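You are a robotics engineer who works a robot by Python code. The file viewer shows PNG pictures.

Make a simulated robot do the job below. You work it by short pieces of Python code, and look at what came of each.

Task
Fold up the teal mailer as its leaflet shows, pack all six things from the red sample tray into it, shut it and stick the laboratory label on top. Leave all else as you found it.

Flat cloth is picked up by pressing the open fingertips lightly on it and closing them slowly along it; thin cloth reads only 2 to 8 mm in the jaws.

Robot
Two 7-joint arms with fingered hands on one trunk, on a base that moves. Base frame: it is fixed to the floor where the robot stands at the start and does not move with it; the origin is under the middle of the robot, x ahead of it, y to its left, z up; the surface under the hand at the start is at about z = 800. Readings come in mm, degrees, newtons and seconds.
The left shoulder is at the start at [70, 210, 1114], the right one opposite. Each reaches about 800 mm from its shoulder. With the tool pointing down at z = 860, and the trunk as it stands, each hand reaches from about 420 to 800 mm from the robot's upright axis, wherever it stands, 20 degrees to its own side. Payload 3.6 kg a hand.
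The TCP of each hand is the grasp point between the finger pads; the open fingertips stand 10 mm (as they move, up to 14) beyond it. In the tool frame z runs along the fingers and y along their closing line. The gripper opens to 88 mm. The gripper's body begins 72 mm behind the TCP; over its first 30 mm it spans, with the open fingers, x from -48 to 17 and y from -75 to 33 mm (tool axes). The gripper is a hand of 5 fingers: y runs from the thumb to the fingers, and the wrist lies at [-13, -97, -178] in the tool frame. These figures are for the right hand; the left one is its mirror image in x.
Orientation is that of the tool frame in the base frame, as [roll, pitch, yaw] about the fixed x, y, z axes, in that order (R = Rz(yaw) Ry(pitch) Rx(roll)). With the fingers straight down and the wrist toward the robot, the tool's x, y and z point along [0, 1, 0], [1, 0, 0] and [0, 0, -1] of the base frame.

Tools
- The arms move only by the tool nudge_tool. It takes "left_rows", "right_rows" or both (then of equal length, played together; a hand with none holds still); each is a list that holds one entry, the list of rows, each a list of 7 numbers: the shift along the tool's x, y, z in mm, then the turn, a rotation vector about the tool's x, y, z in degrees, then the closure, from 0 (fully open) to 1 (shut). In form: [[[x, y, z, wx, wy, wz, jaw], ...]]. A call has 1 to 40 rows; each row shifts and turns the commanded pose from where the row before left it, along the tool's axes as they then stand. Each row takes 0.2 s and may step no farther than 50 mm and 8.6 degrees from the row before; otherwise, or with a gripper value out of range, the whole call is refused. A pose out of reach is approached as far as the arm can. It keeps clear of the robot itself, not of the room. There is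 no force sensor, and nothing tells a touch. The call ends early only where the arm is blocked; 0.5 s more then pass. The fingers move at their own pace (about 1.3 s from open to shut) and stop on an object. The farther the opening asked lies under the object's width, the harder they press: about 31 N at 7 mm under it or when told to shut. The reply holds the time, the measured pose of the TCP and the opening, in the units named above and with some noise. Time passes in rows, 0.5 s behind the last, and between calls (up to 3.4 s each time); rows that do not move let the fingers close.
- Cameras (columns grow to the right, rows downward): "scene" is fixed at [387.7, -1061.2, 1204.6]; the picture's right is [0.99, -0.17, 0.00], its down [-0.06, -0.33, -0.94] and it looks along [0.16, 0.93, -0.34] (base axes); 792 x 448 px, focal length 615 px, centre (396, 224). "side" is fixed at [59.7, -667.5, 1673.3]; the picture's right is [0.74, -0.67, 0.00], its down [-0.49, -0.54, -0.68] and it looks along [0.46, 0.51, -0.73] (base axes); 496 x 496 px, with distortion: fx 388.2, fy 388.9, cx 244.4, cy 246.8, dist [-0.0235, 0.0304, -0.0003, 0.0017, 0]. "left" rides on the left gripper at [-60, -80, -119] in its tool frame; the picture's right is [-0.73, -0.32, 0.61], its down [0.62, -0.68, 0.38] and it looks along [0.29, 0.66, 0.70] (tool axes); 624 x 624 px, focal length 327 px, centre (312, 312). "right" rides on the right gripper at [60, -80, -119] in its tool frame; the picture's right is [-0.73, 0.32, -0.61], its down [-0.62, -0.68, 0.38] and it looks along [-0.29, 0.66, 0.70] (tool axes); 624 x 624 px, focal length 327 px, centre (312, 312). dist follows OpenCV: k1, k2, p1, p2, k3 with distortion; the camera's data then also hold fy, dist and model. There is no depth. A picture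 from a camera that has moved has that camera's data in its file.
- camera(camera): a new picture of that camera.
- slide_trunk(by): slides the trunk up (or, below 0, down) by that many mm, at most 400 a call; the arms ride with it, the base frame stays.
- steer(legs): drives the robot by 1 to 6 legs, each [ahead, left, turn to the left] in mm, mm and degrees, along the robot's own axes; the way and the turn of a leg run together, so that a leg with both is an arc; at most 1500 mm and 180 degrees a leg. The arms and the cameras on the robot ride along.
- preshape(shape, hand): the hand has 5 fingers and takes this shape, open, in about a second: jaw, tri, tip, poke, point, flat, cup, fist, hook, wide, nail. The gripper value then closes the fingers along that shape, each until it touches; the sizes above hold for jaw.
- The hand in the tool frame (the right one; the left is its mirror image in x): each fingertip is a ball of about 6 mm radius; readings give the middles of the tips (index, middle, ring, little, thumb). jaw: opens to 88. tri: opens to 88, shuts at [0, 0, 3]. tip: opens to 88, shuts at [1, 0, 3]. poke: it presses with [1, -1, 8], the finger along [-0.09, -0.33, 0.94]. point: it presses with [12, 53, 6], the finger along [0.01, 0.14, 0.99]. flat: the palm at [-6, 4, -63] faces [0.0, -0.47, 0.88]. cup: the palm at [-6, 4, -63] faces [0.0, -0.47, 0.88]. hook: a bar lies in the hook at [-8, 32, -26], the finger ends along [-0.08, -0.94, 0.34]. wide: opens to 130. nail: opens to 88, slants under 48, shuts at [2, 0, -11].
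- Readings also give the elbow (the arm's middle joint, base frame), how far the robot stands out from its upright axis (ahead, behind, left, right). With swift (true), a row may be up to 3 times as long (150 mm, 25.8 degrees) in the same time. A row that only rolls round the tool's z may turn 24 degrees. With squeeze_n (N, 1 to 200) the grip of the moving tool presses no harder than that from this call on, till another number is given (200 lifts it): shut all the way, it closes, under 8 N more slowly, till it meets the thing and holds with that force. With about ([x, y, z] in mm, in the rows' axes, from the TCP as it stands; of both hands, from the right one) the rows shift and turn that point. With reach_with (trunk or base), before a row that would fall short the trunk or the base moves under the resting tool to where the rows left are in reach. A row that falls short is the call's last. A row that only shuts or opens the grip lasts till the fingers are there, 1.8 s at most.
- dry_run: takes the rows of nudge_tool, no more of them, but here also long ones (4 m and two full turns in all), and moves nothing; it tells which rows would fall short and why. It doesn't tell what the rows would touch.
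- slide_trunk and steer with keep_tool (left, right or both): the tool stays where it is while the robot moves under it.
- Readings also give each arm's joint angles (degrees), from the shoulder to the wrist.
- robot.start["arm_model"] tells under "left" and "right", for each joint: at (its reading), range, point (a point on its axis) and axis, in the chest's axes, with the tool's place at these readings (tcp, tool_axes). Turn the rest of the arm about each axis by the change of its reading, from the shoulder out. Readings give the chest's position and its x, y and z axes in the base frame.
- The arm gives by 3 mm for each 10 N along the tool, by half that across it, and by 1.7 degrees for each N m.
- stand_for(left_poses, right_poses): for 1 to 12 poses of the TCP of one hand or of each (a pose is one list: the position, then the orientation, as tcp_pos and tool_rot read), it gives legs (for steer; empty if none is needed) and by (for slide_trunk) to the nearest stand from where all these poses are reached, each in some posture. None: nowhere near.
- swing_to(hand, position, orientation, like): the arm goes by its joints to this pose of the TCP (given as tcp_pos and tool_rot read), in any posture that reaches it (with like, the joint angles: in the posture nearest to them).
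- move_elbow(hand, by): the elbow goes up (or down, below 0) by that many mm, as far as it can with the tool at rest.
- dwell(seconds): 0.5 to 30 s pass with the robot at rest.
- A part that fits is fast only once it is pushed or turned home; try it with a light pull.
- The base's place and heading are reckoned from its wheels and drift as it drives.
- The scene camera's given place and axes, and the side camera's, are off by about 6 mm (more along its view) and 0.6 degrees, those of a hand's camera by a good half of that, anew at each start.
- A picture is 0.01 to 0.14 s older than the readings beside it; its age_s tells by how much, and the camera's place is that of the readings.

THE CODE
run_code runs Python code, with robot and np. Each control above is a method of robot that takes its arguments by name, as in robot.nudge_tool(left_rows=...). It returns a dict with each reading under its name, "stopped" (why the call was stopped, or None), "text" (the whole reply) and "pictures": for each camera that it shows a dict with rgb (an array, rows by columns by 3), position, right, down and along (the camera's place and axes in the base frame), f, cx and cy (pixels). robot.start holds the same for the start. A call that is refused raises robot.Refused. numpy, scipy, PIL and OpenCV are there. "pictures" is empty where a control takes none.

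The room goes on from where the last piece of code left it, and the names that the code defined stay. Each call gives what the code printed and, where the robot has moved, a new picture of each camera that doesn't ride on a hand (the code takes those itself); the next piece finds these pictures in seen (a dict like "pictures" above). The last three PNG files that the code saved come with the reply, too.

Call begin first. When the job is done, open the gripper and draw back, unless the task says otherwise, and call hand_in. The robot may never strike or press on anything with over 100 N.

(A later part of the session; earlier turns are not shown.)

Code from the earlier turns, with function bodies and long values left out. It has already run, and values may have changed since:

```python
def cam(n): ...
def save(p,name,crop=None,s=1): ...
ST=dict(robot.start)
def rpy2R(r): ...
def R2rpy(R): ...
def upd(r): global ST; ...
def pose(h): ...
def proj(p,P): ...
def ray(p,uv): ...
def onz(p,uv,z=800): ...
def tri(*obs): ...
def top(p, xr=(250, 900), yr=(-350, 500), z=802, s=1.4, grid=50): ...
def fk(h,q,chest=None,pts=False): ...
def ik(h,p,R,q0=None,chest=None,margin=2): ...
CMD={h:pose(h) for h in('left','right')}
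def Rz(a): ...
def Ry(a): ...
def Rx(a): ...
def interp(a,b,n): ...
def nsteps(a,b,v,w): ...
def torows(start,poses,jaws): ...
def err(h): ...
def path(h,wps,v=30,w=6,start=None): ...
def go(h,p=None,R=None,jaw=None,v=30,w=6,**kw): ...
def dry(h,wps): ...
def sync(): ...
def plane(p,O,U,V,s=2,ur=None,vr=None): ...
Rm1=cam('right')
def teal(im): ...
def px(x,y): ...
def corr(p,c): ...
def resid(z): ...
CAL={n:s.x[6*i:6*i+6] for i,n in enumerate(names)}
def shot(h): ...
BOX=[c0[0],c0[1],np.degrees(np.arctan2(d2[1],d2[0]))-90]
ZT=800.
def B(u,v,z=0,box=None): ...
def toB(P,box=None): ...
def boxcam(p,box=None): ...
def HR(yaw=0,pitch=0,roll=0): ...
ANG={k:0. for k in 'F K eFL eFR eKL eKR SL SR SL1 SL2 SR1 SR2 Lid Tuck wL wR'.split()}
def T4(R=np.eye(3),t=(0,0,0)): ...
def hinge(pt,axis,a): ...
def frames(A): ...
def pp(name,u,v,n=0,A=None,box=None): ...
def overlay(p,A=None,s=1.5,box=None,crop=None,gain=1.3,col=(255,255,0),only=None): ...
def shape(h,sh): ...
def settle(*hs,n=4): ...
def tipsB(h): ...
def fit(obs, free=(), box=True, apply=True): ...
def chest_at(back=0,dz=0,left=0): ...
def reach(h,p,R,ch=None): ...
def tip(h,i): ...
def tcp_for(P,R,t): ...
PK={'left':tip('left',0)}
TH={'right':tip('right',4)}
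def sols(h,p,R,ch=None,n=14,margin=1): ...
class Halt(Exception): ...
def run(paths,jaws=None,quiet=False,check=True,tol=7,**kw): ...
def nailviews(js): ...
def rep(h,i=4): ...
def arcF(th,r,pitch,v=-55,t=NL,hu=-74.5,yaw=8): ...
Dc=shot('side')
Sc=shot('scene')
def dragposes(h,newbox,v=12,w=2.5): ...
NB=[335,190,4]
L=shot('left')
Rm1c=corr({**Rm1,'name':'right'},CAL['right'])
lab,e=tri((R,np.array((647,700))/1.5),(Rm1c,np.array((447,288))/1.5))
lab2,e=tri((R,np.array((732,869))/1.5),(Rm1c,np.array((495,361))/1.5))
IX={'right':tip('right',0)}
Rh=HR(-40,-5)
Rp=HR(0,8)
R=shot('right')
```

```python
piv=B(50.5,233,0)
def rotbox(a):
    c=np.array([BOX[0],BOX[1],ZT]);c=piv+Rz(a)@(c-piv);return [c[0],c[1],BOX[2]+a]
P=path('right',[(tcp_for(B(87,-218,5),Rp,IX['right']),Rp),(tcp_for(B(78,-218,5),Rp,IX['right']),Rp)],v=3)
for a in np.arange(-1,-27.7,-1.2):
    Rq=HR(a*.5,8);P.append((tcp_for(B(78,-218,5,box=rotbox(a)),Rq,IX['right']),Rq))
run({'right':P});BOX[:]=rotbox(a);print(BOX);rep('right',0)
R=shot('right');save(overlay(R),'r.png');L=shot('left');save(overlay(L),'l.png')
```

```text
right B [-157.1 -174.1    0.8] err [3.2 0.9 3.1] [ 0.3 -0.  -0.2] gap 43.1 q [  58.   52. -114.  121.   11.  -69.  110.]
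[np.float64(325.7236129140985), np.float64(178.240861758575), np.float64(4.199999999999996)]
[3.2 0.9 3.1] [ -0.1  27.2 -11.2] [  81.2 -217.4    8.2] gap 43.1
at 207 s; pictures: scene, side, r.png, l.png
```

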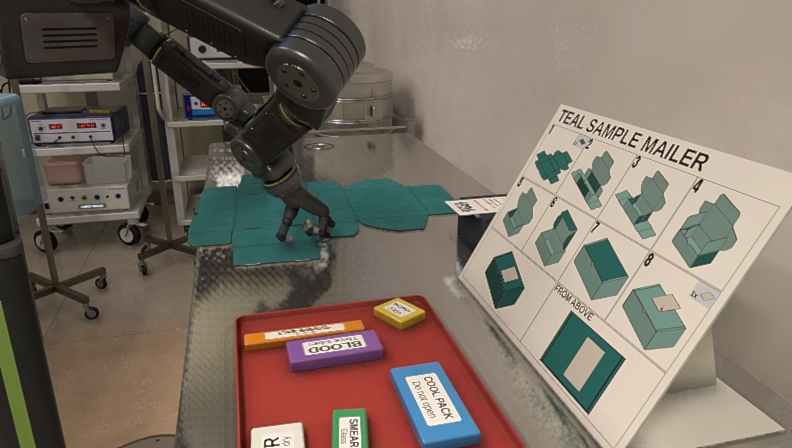

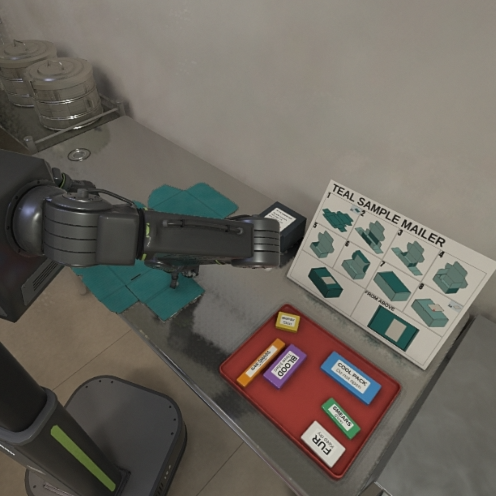

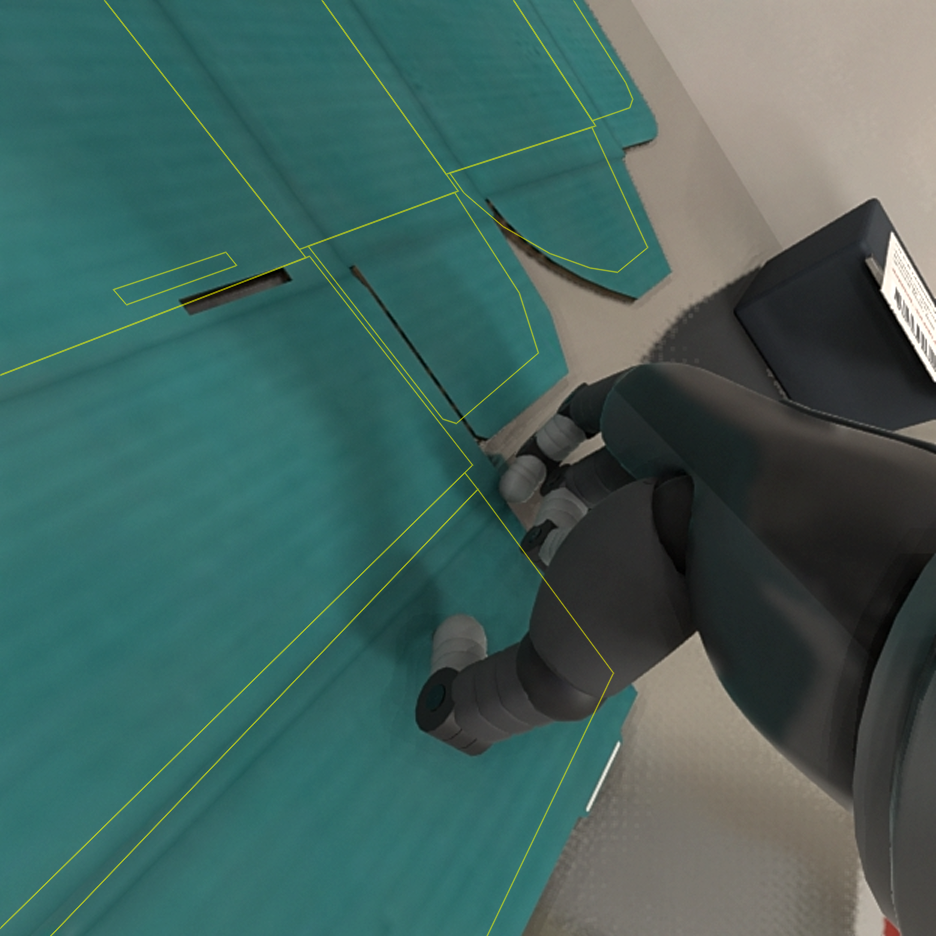

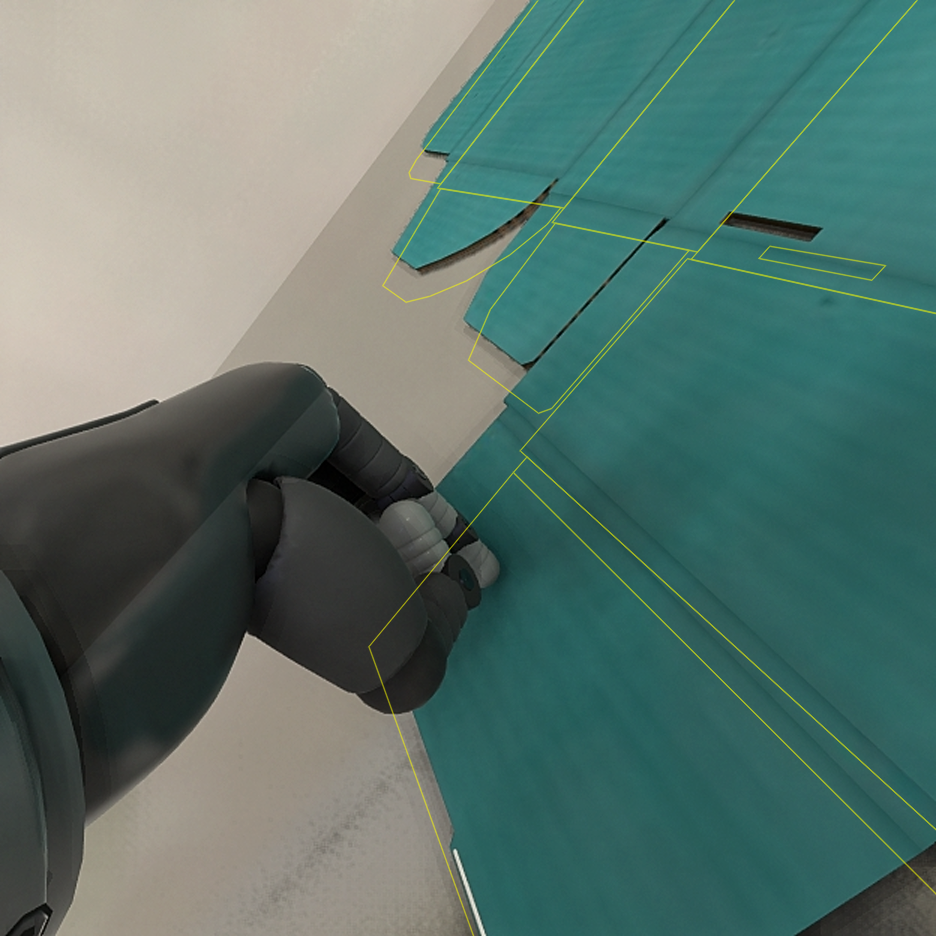

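```python
fit([(R,'base',(40.5,-111.5,1),(235,291),1.5),(L,'base',(40.5,111.5,1),(772,227),1.5),(R,'wR',(277,-182,1),(670,271),1.5),(L,'wL',(277,182,1),(392,252),1.5)])
go('right',CMD['right'][0]+[4,0,0],quiet=True)
run({h:path(h,[(CMD[h][0]+[0,0,110],None)]) for h in CMD})
def drive_to(x,y,hd,**kw):
    X,Y,H=ST['robot x, y, heading'];H=np.degrees(np.arctan2(ST['chest axes'][0][1],ST['chest axes'][0][0]))
    d=Rz(-H)@np.array([x-X,y-Y,0]);legs=[]
    if np.hypot(*d[:2])>3: legs.append([float(d[0]),float(d[1]),0.])
    if abs(hd-H)>.7: legs.append([0.,0.,float(hd-H)])
    r=upd(robot.steer(legs=legs,**kw));print(r['stopped'],r['text'].split('t: ')[0],ST['robot x, y, heading']);settle('left','right',n=1)
t=B(-520,0);drive_to(t[0],t[1],BOX[2])
print(toB(pose('left')[0]),toB(pose('right')[0]))
go('left',B(-30,150,130),HR(-50,10))
go('right',B(-130,-130,130),HR(20,5))
R=shot('right');save(overlay(R),'r.png');L=shot('left');save(overlay(L),'l.png')
```

```text
box [340.8 172.6   1.5] {} res [-0.8 -1.  -0.  -2.3  0.8  0.6 -1.3  1.4]
left B [ 23.8 244.6 121.2] err [-1.3 -0.7  2.7] [ 0.   0.3 -0. ] gap 0.1 q [  82.   60. -111.   99.   70.  -22.   14.]
right B [  50.4 -213.3  108.1] err [0.5 2.8 0.4] [0.3 0.2 0. ] gap 43.4 q [  71.   60. -111.  138.   25.  -78.  103.]
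None  [-178.2, 158.4, 2.1]
[ 16.9 236.5 122.2] [-162.7 -187.9  110. ]
left B [-32.8 149.8 129. ] err [-2.8 -0.3 -1. ] [ 0.1 -0.2 -0.2] gap 0.1 q [  88.   48. -113.  105.   76.  -40.   12.]
right B [-130.5 -130.   128.1] err [-0.5 -0.  -1.9] [ 0.1 -0.2 -0.2] gap 43.4 q [  78.   54. -112.  134.   29.  -63.   79.]
at 217 s; pictures: scene, side, r.png, l.png
```

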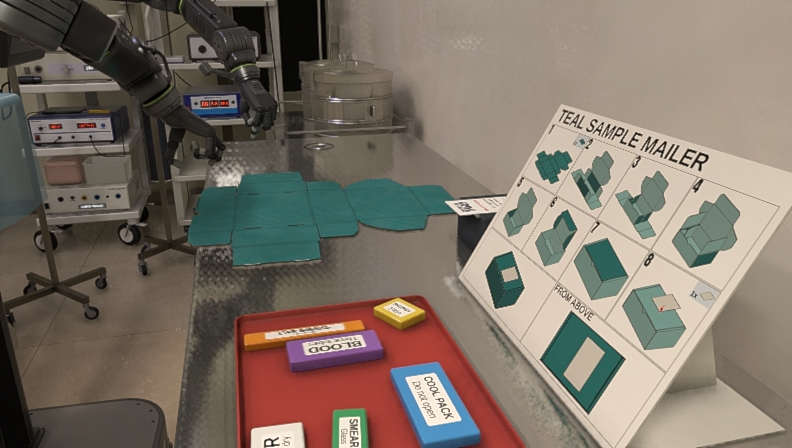

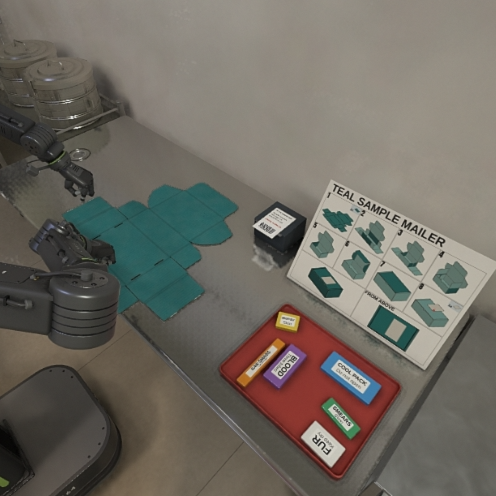

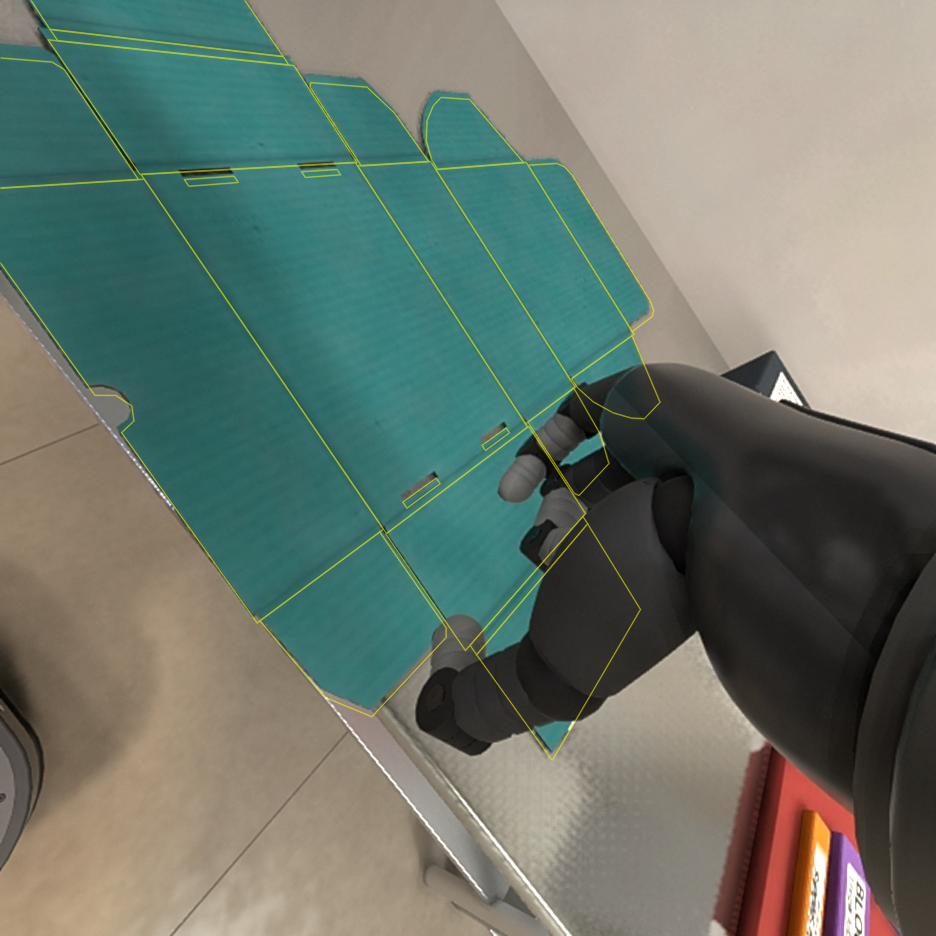

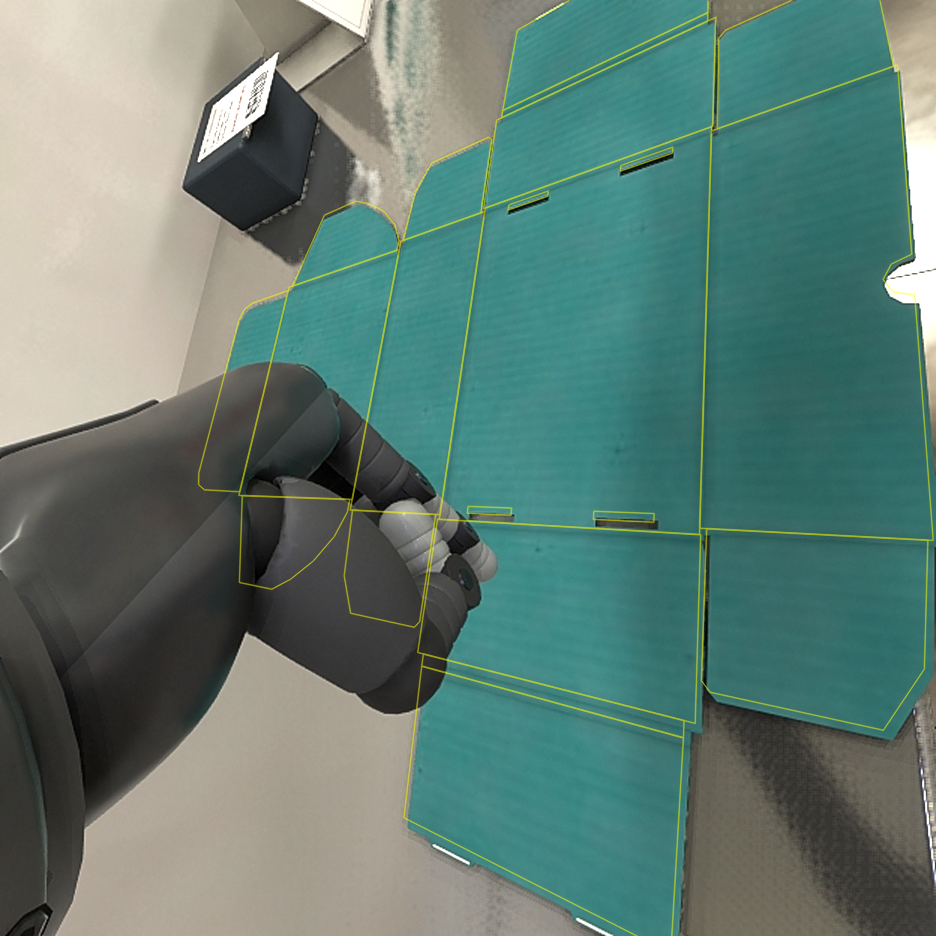

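```python
fit([(L,'base',(40.5,-111.5,1),(529,204),1.5),(L,'base',(-40.5,-111.5,1),(647,164),1.5),(L,'base',(40.5,111.5,1),(491,518),1.5),(L,'base',(-40.5,111.5,1),(626,524),1.5),
(R,'base',(-40.5,111.5,1),(207,173),1.5),(R,'base',(40.5,111.5,1),(317,166),1.5),(R,'base',(-40.5,-111.5,1),(419,487),1.5),(R,'base',(40.5,-111.5,1),(494,434),1.5)])
E=[onz(R,np.array(uv)/1.5) for uv in[(388,713),(565,930)]];print(E,[toB(e) for e in E])
shape('left','nail');go('left',jaw=.5,quiet=True);IX['left']=tip('left',0);print(ST['left_fingertips'])
def both(wl,wr,v=30,w=6,**kw):
    Pl=[];Pr=[];a,b=CMD['left'],CMD['right']
    for l,r in zip(wl,wr):
        l=(np.array(l[0],float),a[1] if l[1] is None else l[1]);r=(np.array(r[0],float),b[1] if r[1] is None else r[1])
        n=max(nsteps(a,l,v,w),nsteps(b,r,v,w));Pl+=interp(a,l,n);Pr+=interp(b,r,n);a,b=l,r
    return run({'left':Pl,'right':Pr},**kw)
def W(h,t,u,v,z,R): return (tcp_for(B(u,v,z),R,t),R)
Rp=HR(0,8)
both([W('l',IX['left'],88,225,40,Rp)],[W('r',IX['right'],88,-225,40,Rp)])
settle('left','right',n=1)
both([W('l',IX['left'],88,225,6,Rp)],[W('r',IX['right'],88,-225,6,Rp)],v=6);rep('left',0);rep('right',0)
```

```text
box [339.3 176.8   1.7] {} res [-0.8  0.4 -0.2 -0.5 -0.8 -0.2 -0.5  0.2 -0.9  0.7 -0.3  0.6 -0.5  0.3 -0.7 -0.1]
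[array([212.8, -23.3, 800. ]), array([ 227.6, -180.6,  800. ])] [array([-132.5, -196.1,    0. ]), array([-122.5, -353.8,    0. ])]
[[-0.9, 27.4, -10.0], [6.8, -2.7, -40.0], [21.4, -6.0, -47.0], [30.0, -7.0, -51.1], [-1.4, -28.3, -10.2]]
left B [ 57.5 225.2  34.2] err [-1.9 -0.8  0.3] [ 0.1  0.3 -0. ] gap 43.3 q [  72.   41. -108.   79.   51.  -41.   63.]
right B [  56.5 -227.4   31.4] err [-2.9 -2.6 -1.3] [-0.   0.2 -0. ] gap 43.4 q [  74.   40. -112.   80.   50.  -40.   67.]
left B [ 60.4 226.   -0.5] err [ 1.   0.1 -0.4] [-0.2 -0.2  0.1] gap 43.3 q [  68.   38. -107.   73.   49.  -37.   63.]
right B [  61.2 -223.4   -0.5] err [1.7 1.6 0.8] [-0.1 -0.1 -0. ] gap 43.1 q [  70.   37. -111.   74.   48.  -37.   68.]
[ 1.   0.1 -0.4] [ -0.9  26.9 -10.9] [ 88.6 225.1   6.7] gap 43.3
[1.7 1.6 0.8] [ -0.6  27.9 -10.4] [  90.3 -224.     6. ] gap 43.1
at 225 s; pictures: scene, side
```

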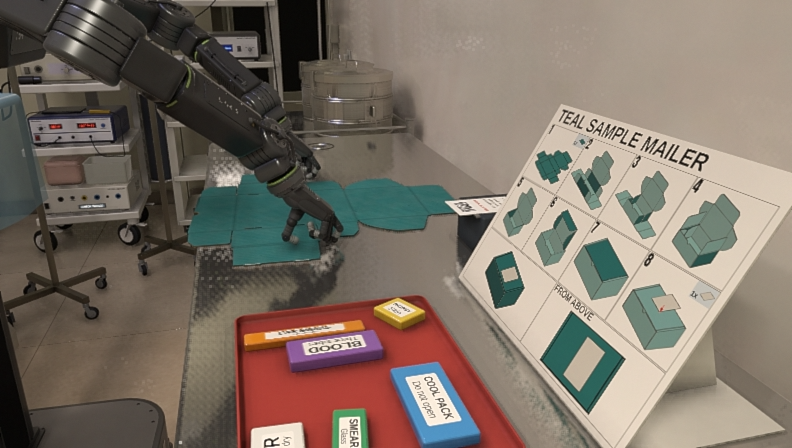

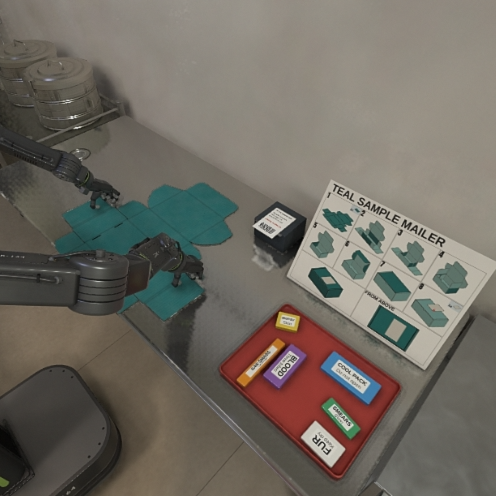

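```python
both([W('l',IX['left'],79-22,225,5.5,Rp)],[W('r',IX['right'],79-10,-225,5.5,Rp)],v=4);rep('left',0);rep('right',0)
both([W('l',IX['left'],62,225,8,Rp),W('l',IX['left'],62,225,80,Rp)],[W('r',IX['right'],74,-225,8,Rp),W('r',IX['right'],74,-225,80,Rp)],quiet=True)
c=B(-16,0);BOX[:]=[c[0],c[1],BOX[2]+1.5]
shape('left','jaw')
go('left',B(20,55,50),HR(-90,0))
go('right',B(-190,-90,70),HR(15,-10),jaw=.45)
R=shot('right');save(overlay(R),'r.png');L=shot('left');save(overlay(L),'l.png')
```

```text
left B [ 29.1 226.4  -0.7] err [ 0.7  0.5 -0.1] [-0.2 -0.2  0.1] gap 44.0 q [  66.   42. -106.   82.   42.  -40.   69.]
right B [  42.6 -222.5   -0.4] err [2.  2.5 1.4] [-0.1 -0.2 -0. ] gap 42.5 q [  69.   40. -110.   79.   43.  -39.   71.]
[ 0.7  0.5 -0.1] [ -0.2  28.3 -11.3] [ 58.7 226.3   6.7] gap 44.0
[2.  2.5 1.4] [ 0.1 27.8 -9.5] [  71.4 -222.4    5.2] gap 42.5
left B [20.5 55.9 49. ] err [ 0.4  0.9 -1. ] [-0.3 -0.3 -0.2] gap 81.0 q [ 68.  28. -99.  71. 113. -42. -64.]
right B [-189.7  -89.4   70.3] err [0.3 0.7 0.3] [ 0.1 -0.4 -0. ] gap 48.4 q [  51.   47. -114.  136.  -17.  -79.   96.]
at 237 s; pictures: scene, side, r.png, l.png
```

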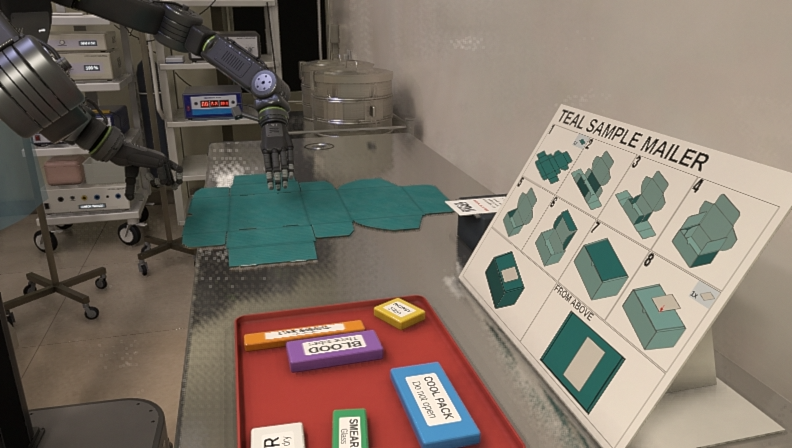

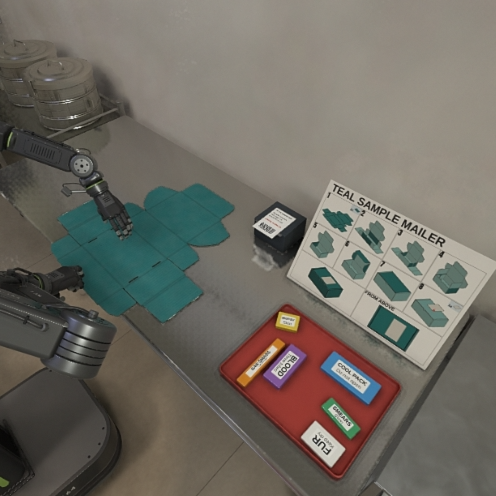

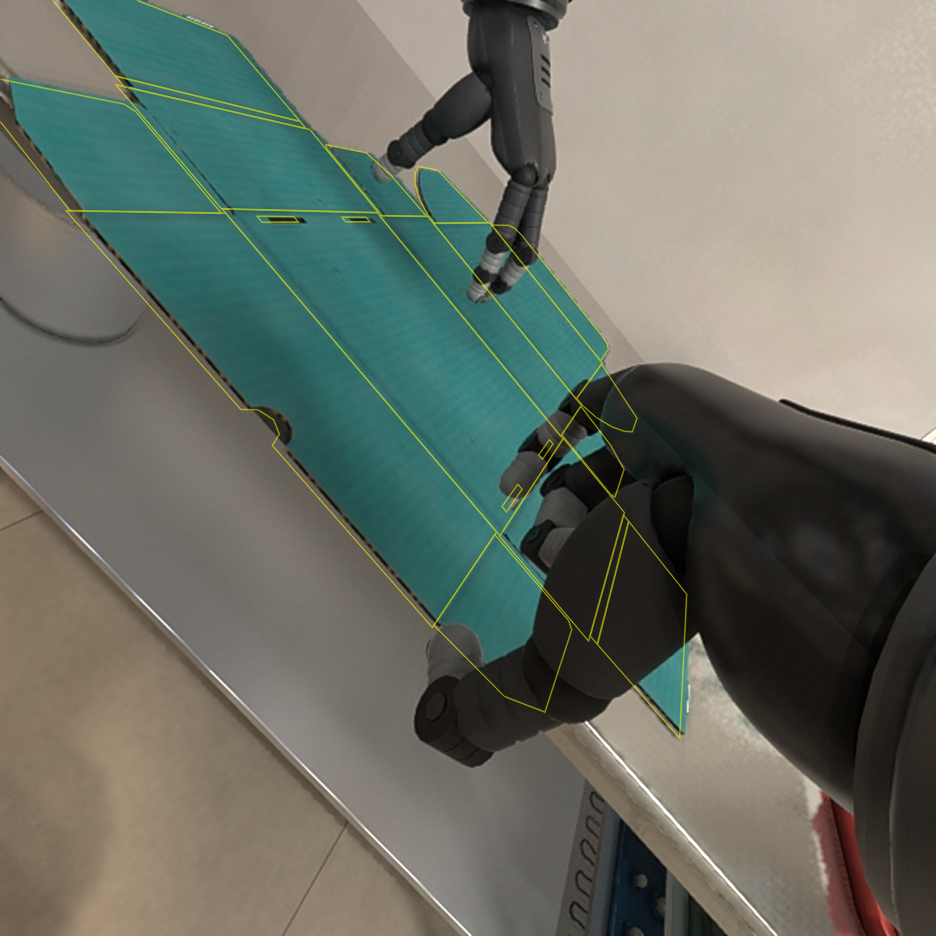

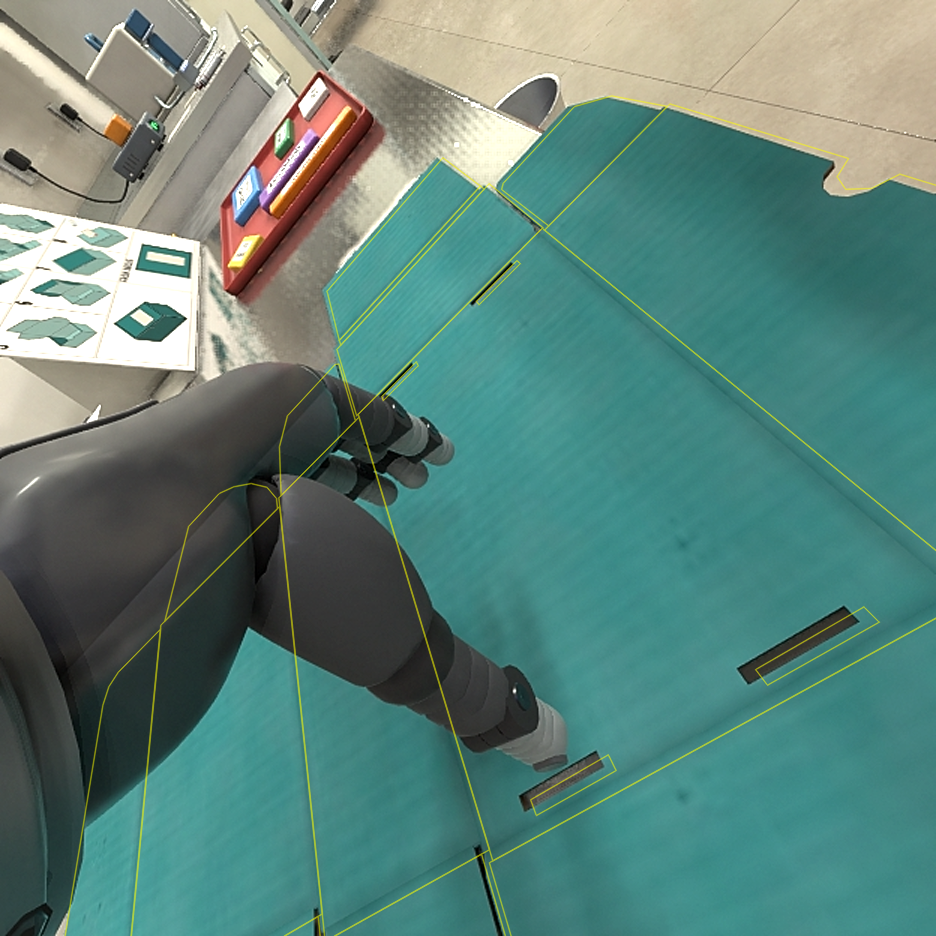

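```python
fit([(L,'base',(-40.5,-111.5,1),(492,283),1.5),(L,'base',(40.5,111.5,1),(561,781),1.5),(L,'base',(-40.5,111.5,1),(798,645),1.5),
(R,'base',(-40.5,111.5,1),(286,220),1.5),(R,'base',(40.5,111.5,1),(360,221),1.5),(R,'F',(-158.5,10,1),(247,407),1.5),(L,'F',(-158.5,-10,1),(833,160),1.5)])
E=[onz(R,np.array(uv)/1.5) for uv in[(588,722),(776,934)]];print(E,[toB(e) for e in E])
TH['right']=tip('right',4);print(ST['right_fingertips'])
for yaw,pit in[(15,-22),(30,-22),(40,-22)]:
    R_=HR(yaw,pit);print(yaw,pit,R_@(tip('right',0)-TH['right']));dry('right',[W('r',TH['right'],-180,-65,30,R_),W('r',TH['right'],-180,-65,-9,R_),W('r',TH['right'],-147,-65,-9,R_)])
```

```text
box [326.2 174.3   3.2] {} res [ 0.   0.4 -0.7  0.8  0.  -0.3 -0.8  0.6  0.8 -0.1  1.9  1.9  2.2  0.6]
[array([214.4, -46.1, 800. ]), array([ 226.6, -210.6,  800. ])] [array([-123.9, -213.8,    0. ]), array([-120.9, -378.7,    0. ])]
[[0.4, 30.2, -9.8], [-6.4, -3.0, -39.3], [-20.6, -5.5, -47.2], [-29.7, -7.6, -52.9], [-0.2, -31.5, -11.3]]
15 -22 [54.7 18.6 21.7]
every row is in reach
right fingertips at the last pose, as now bent (base frame): [[240.0, 121.0, 812.0], [202.0, 101.0, 827.0], [201.0, 86.0, 833.0], [201.0, 77.0, 837.0], [186.0, 103.0, 790.0]]
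30 -22 [48.  32.1 21.7]
every row is in reach
right fingertips at the last pose, as now bent (base frame): [[233.0, 134.0, 813.0], [202.0, 106.0, 827.0], [205.0, 91.0, 833.0], [208.0, 82.0, 837.0], [186.0, 103.0, 790.0]]
40 -22 [41.7 40.  21.7]
every row is in reach
right fingertips at the last pose, as now bent (base frame): [[227.0, 142.0, 812.0], [201.0, 109.0, 827.0], [207.0, 95.0, 833.0], [211.0, 86.0, 837.0], [186.0, 103.0, 790.0]]
at 239 s; pictures: scene, side
```

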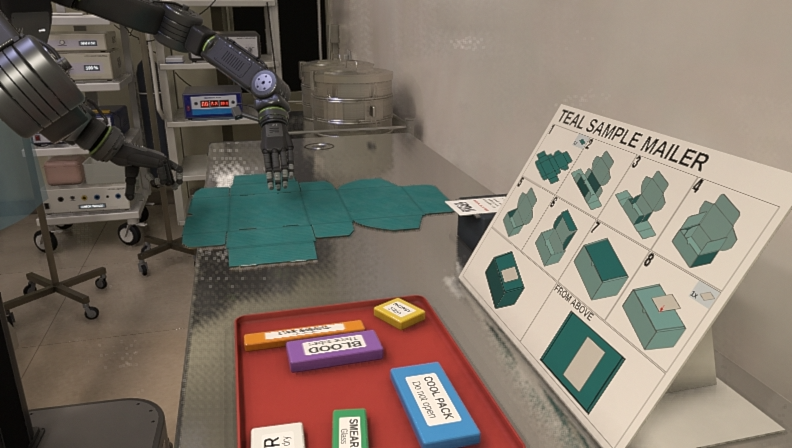

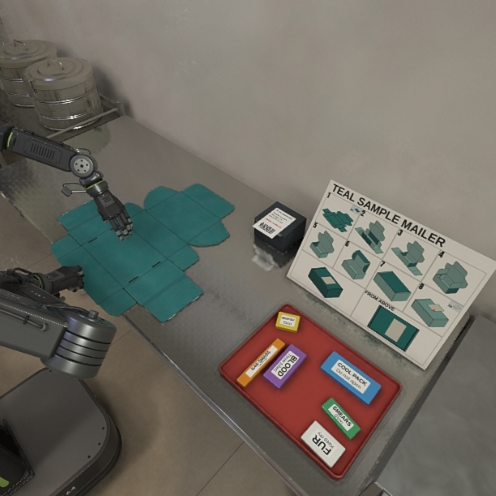

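```python
go('left',B(-10,50,20),HR(-90,0),quiet=True);go('left',B(-10,50,6),v=5,tol=10)
R_=HR(15,-22)
run({'right':path('right',[W('r',TH['right'],-180,-75,30,R_),W('r',TH['right'],-180,-75,-10,R_)],v=15)+path('right',[W('r',TH['right'],-151.5,-75,-10,R_)],v=6,start=W('r',TH['right'],-180,-75,-10,R_))});rep('right')
R1=shot('right')
def fpose(th,r,pitch,v=-75,yaw=15,off=8.5):
    a=np.radians(th);R=HR(yaw,pitch)
    return W('r',TH['right'],-77-r*np.cos(a)-off*np.sin(a),v,1.5+r*np.sin(a)-off*np.cos(a),R)
def fF(th): return fpose(th,np.interp(th,[0,20,60,130],[74.5,74,68,67]),np.interp(th,[0,90,130],[-22,0,15]),yaw=np.interp(th,[0,90],[15,3]))
run({'right':[fF(t) for t in np.arange(0,46,3.)]});rep('right')
R=shot('right');save(overlay(R1),'a.png');save(overlay(R,{'F':45}),'r.png');L=shot('left');save(overlay(L,{'F':45}),'l.png')
```

```text
left B [-8.9 49.7  9.9] err [ 1.1 -0.3  3.9] [-1.  -0.6 -0.1] gap 79.8 q [ 62.  28. -99.  71. 111. -38. -65.]
right B [-118.5  -64.2   -8.9] err [ 0.6  2.  -0.2] [-0.1 -0.4  0.1] gap 48.4 q [  36.   39. -102.  109.  -35.  -64.  102.]
[ 0.6  2.  -0.2] [ -0.2 -31.5 -11.3] [-150.8  -73.1  -10.5] gap 48.4
right B [-100.   -69.6   39. ] err [ 0.   0.  -1.1] [ 0.3 -0.8  0.2] gap 47.8 q [ 44.  40. -97. 118. -10. -71.  91.]
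[ 0.   0.  -1.1] [ -0.2 -29.6 -11. ] [-130.8  -74.8   43.7] gap 47.8
at 251 s; pictures: scene, side, a.png, r.png, l.png
```

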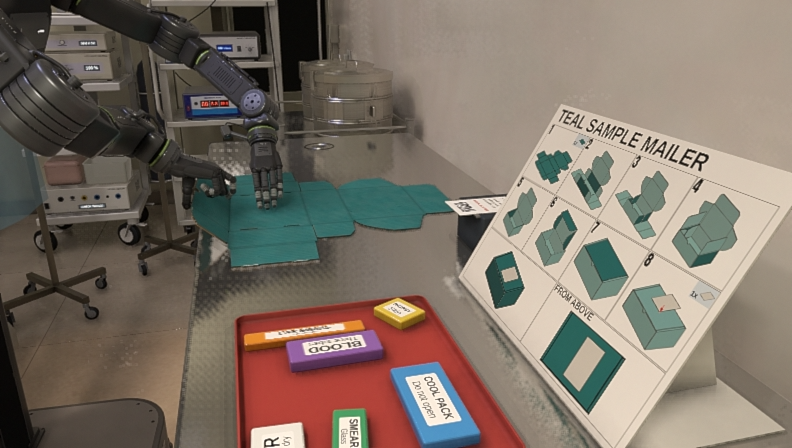

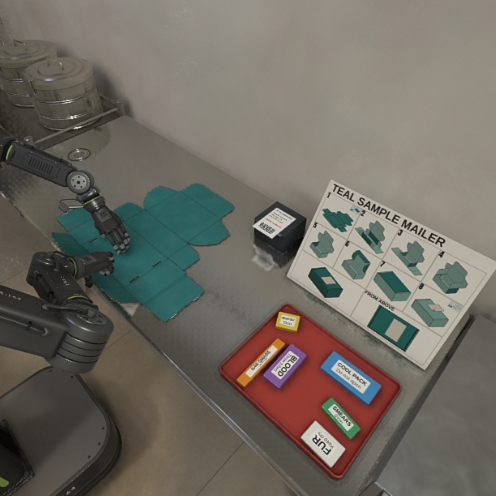

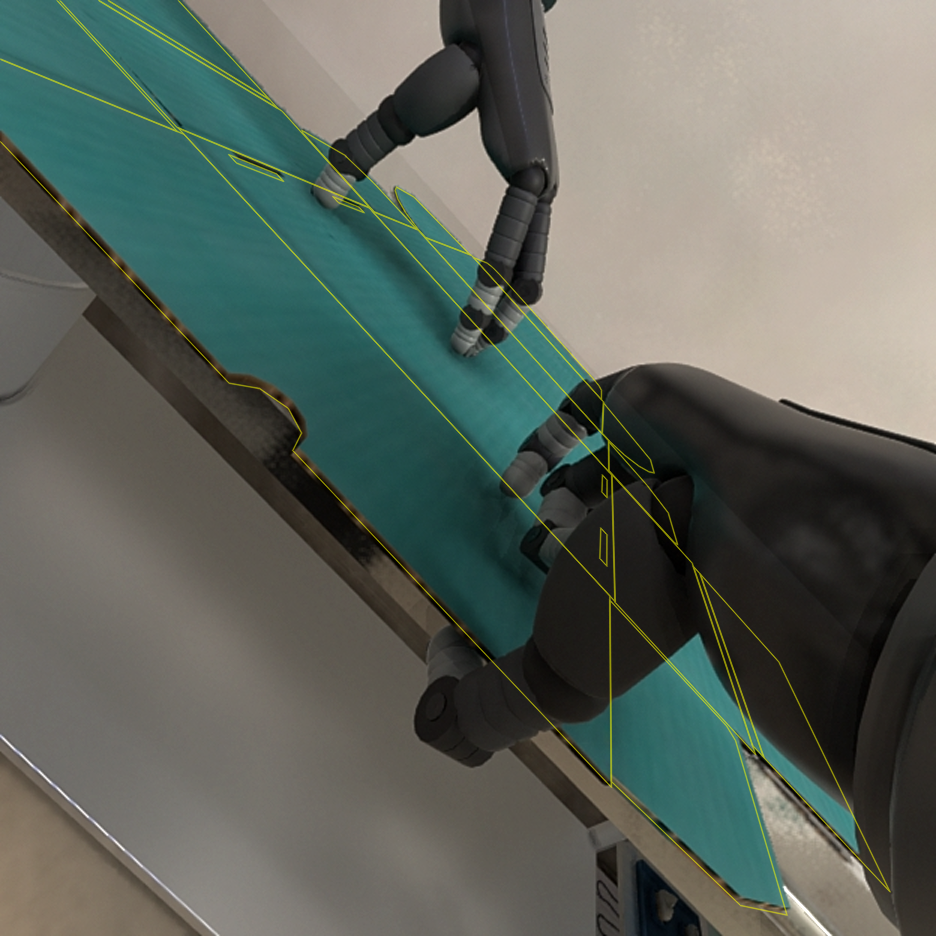

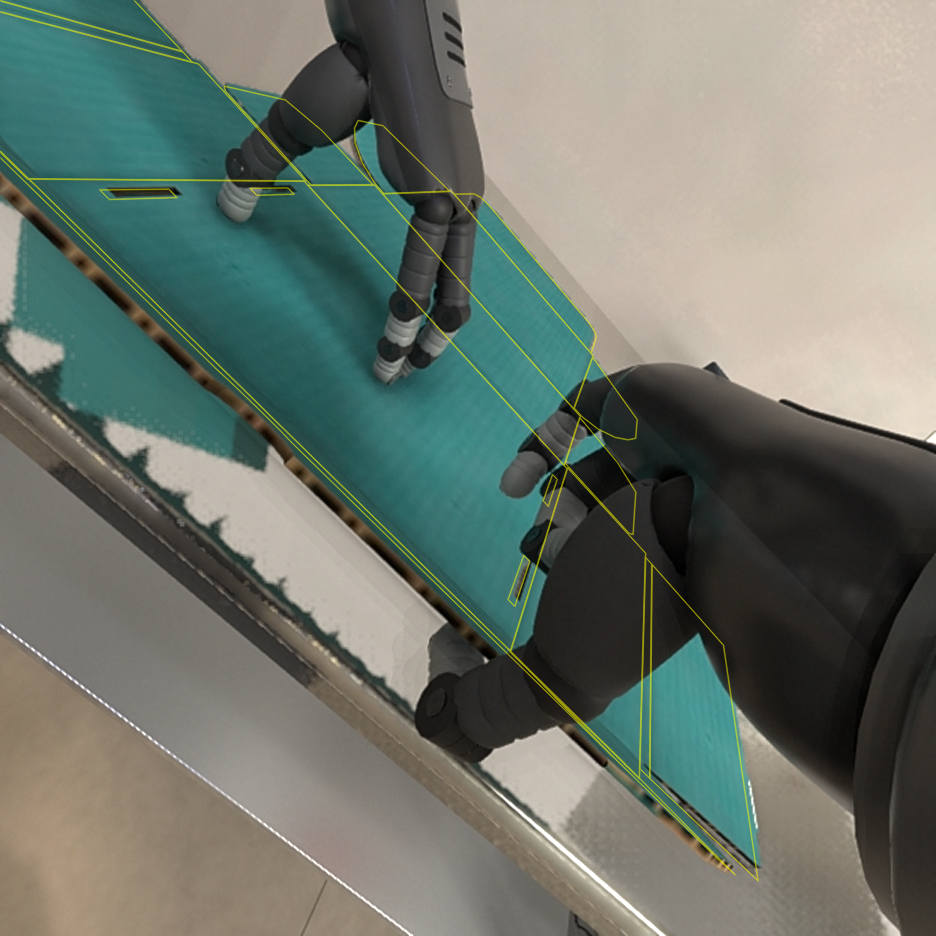

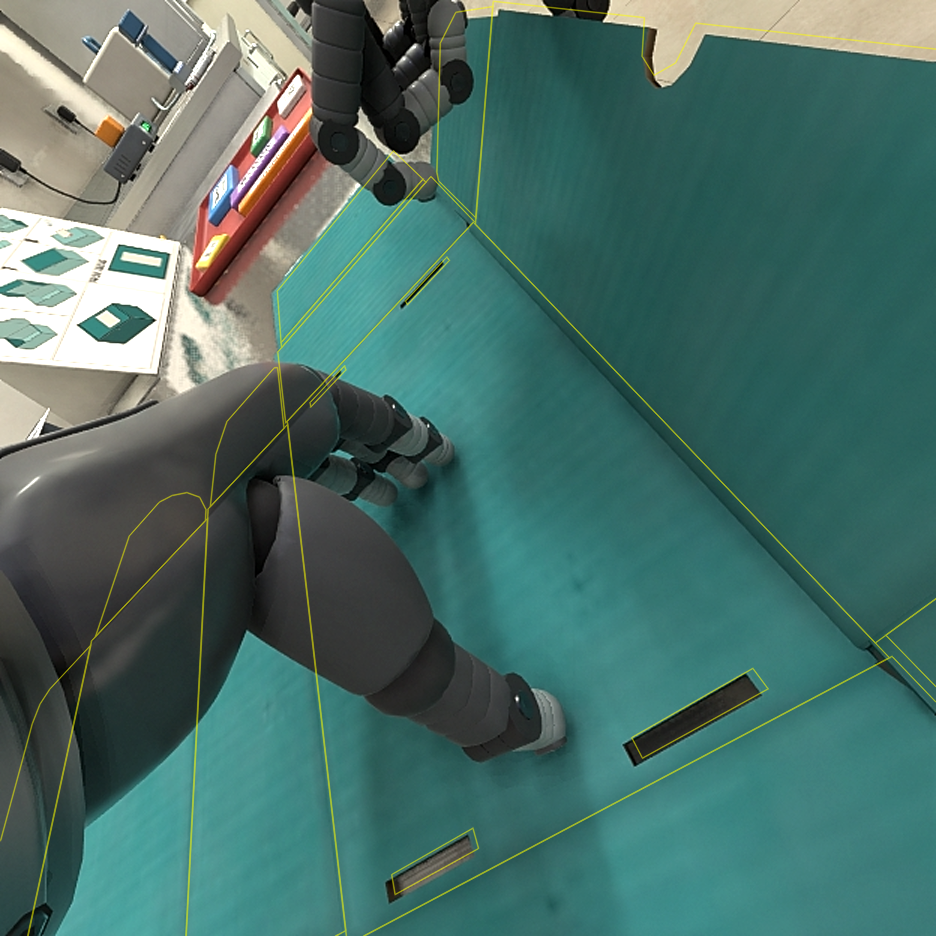

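```python
run({'right':[fF(t) for t in np.arange(42,2,-3.)]});rep('right')
L=shot('left');R=shot('right')
save(overlay(L,{'F':20}),'l.png');save(overlay(R,{'F':20}),'r.png')
```

```text
right B [-118.   -65.3   -1.4] err [1.4 1.1 0.8] [-0.1 -0.4 -0. ] gap 48.5 q [  36.   40. -101.  111.  -33.  -64.  100.]
[1.4 1.1 0.8] [  0.  -31.3 -11.7] [-150.3  -73.7   -2. ] gap 48.5
at 256 s; pictures: scene, side, l.png, r.png
```

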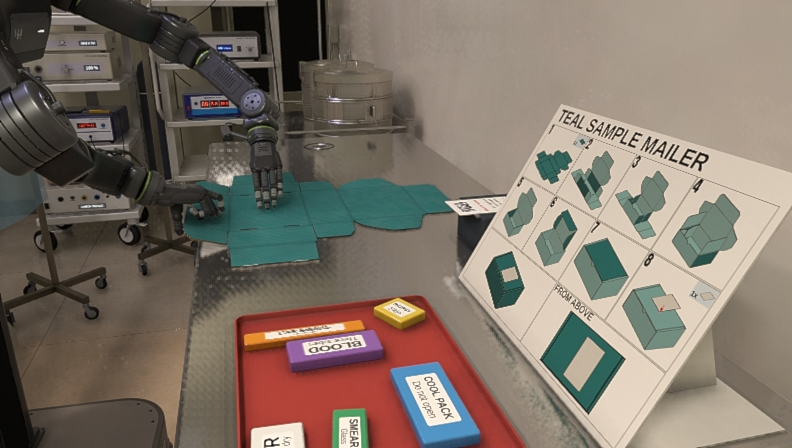

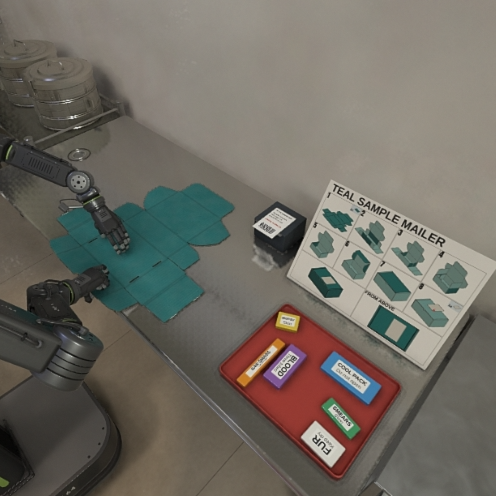

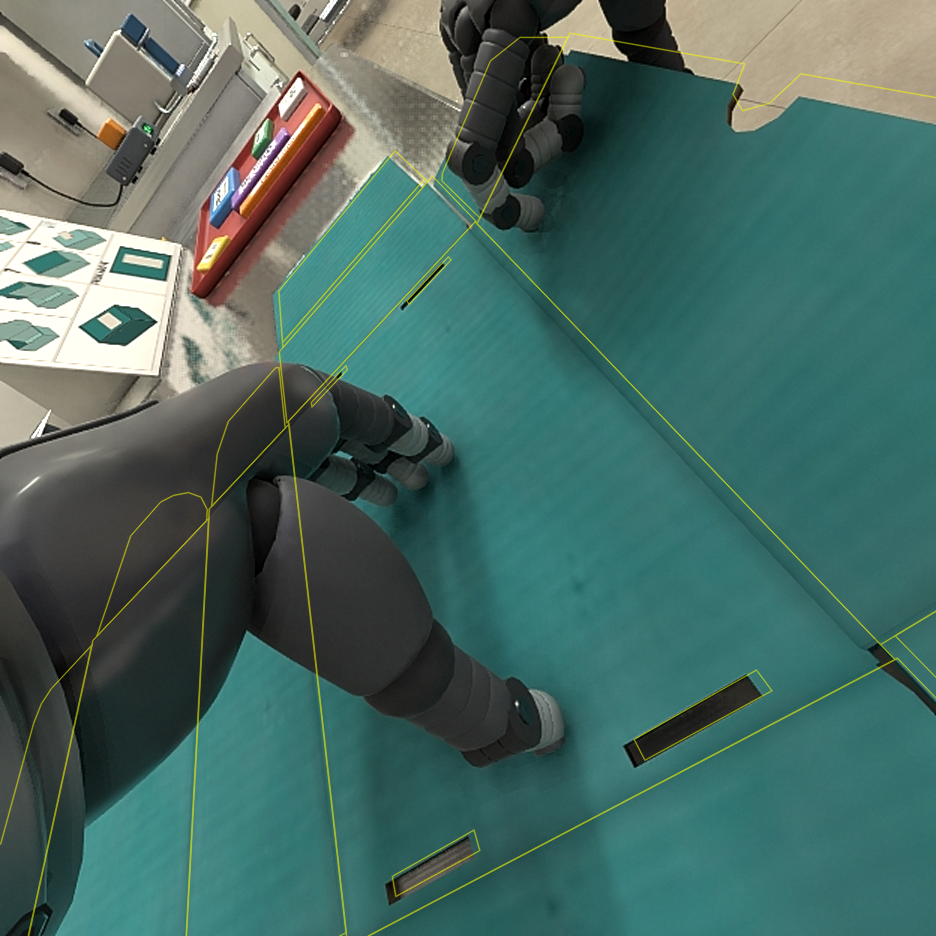

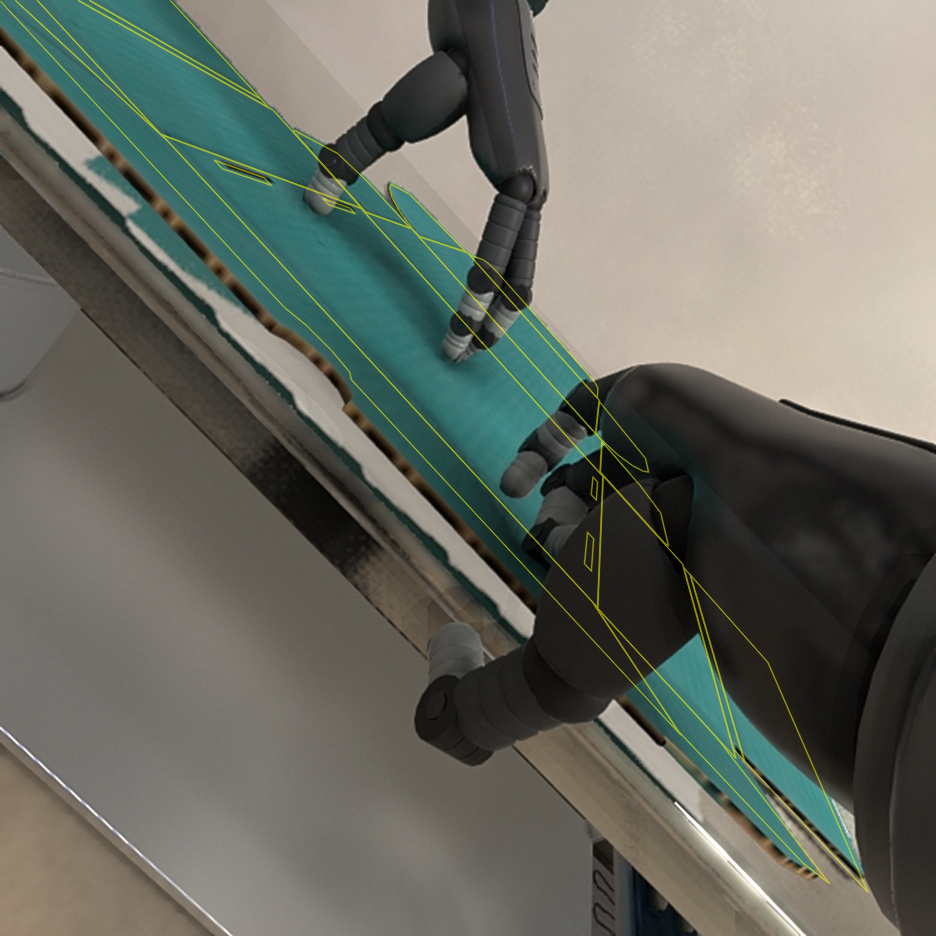

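```python
run({'right':[fF(t) for t in np.arange(4,113,4.)]});rep('right')
L1=shot('left');S1=shot('scene')
run({'right':[fF(t) for t in np.arange(108,79,-4.)]},quiet=True)
go('right',CMD['right'][0]+B(-15,0,45)-B(0,0,0),v=10)
L=shot('left');R=shot('right')
save(overlay(L1,{'F':112}),'a.png');save(overlay(L,{'F':90}),'l.png');save(overlay(R,{'F':90}),'r.png')
```

```text
right B [-30.3 -70.9  52.1] err [-0.2  2.3  0.8] [ 0.  -0.1  0.2] gap 48.8 q [ 55.  33. -88. 102.  29. -70.  75.]
[-0.2  2.3  0.8] [  0.  -31.3 -11.7] [-59.6 -72.6  68.1] gap 48.8
right B [-79.2 -70.9 102. ] err [1.  1.6 0.2] [ 0.2 -0.4  0.4] gap 48.5 q [ 54.  40. -91. 123.  14. -80.  85.]
at 268 s; pictures: scene, side, a.png, l.png, r.png
```

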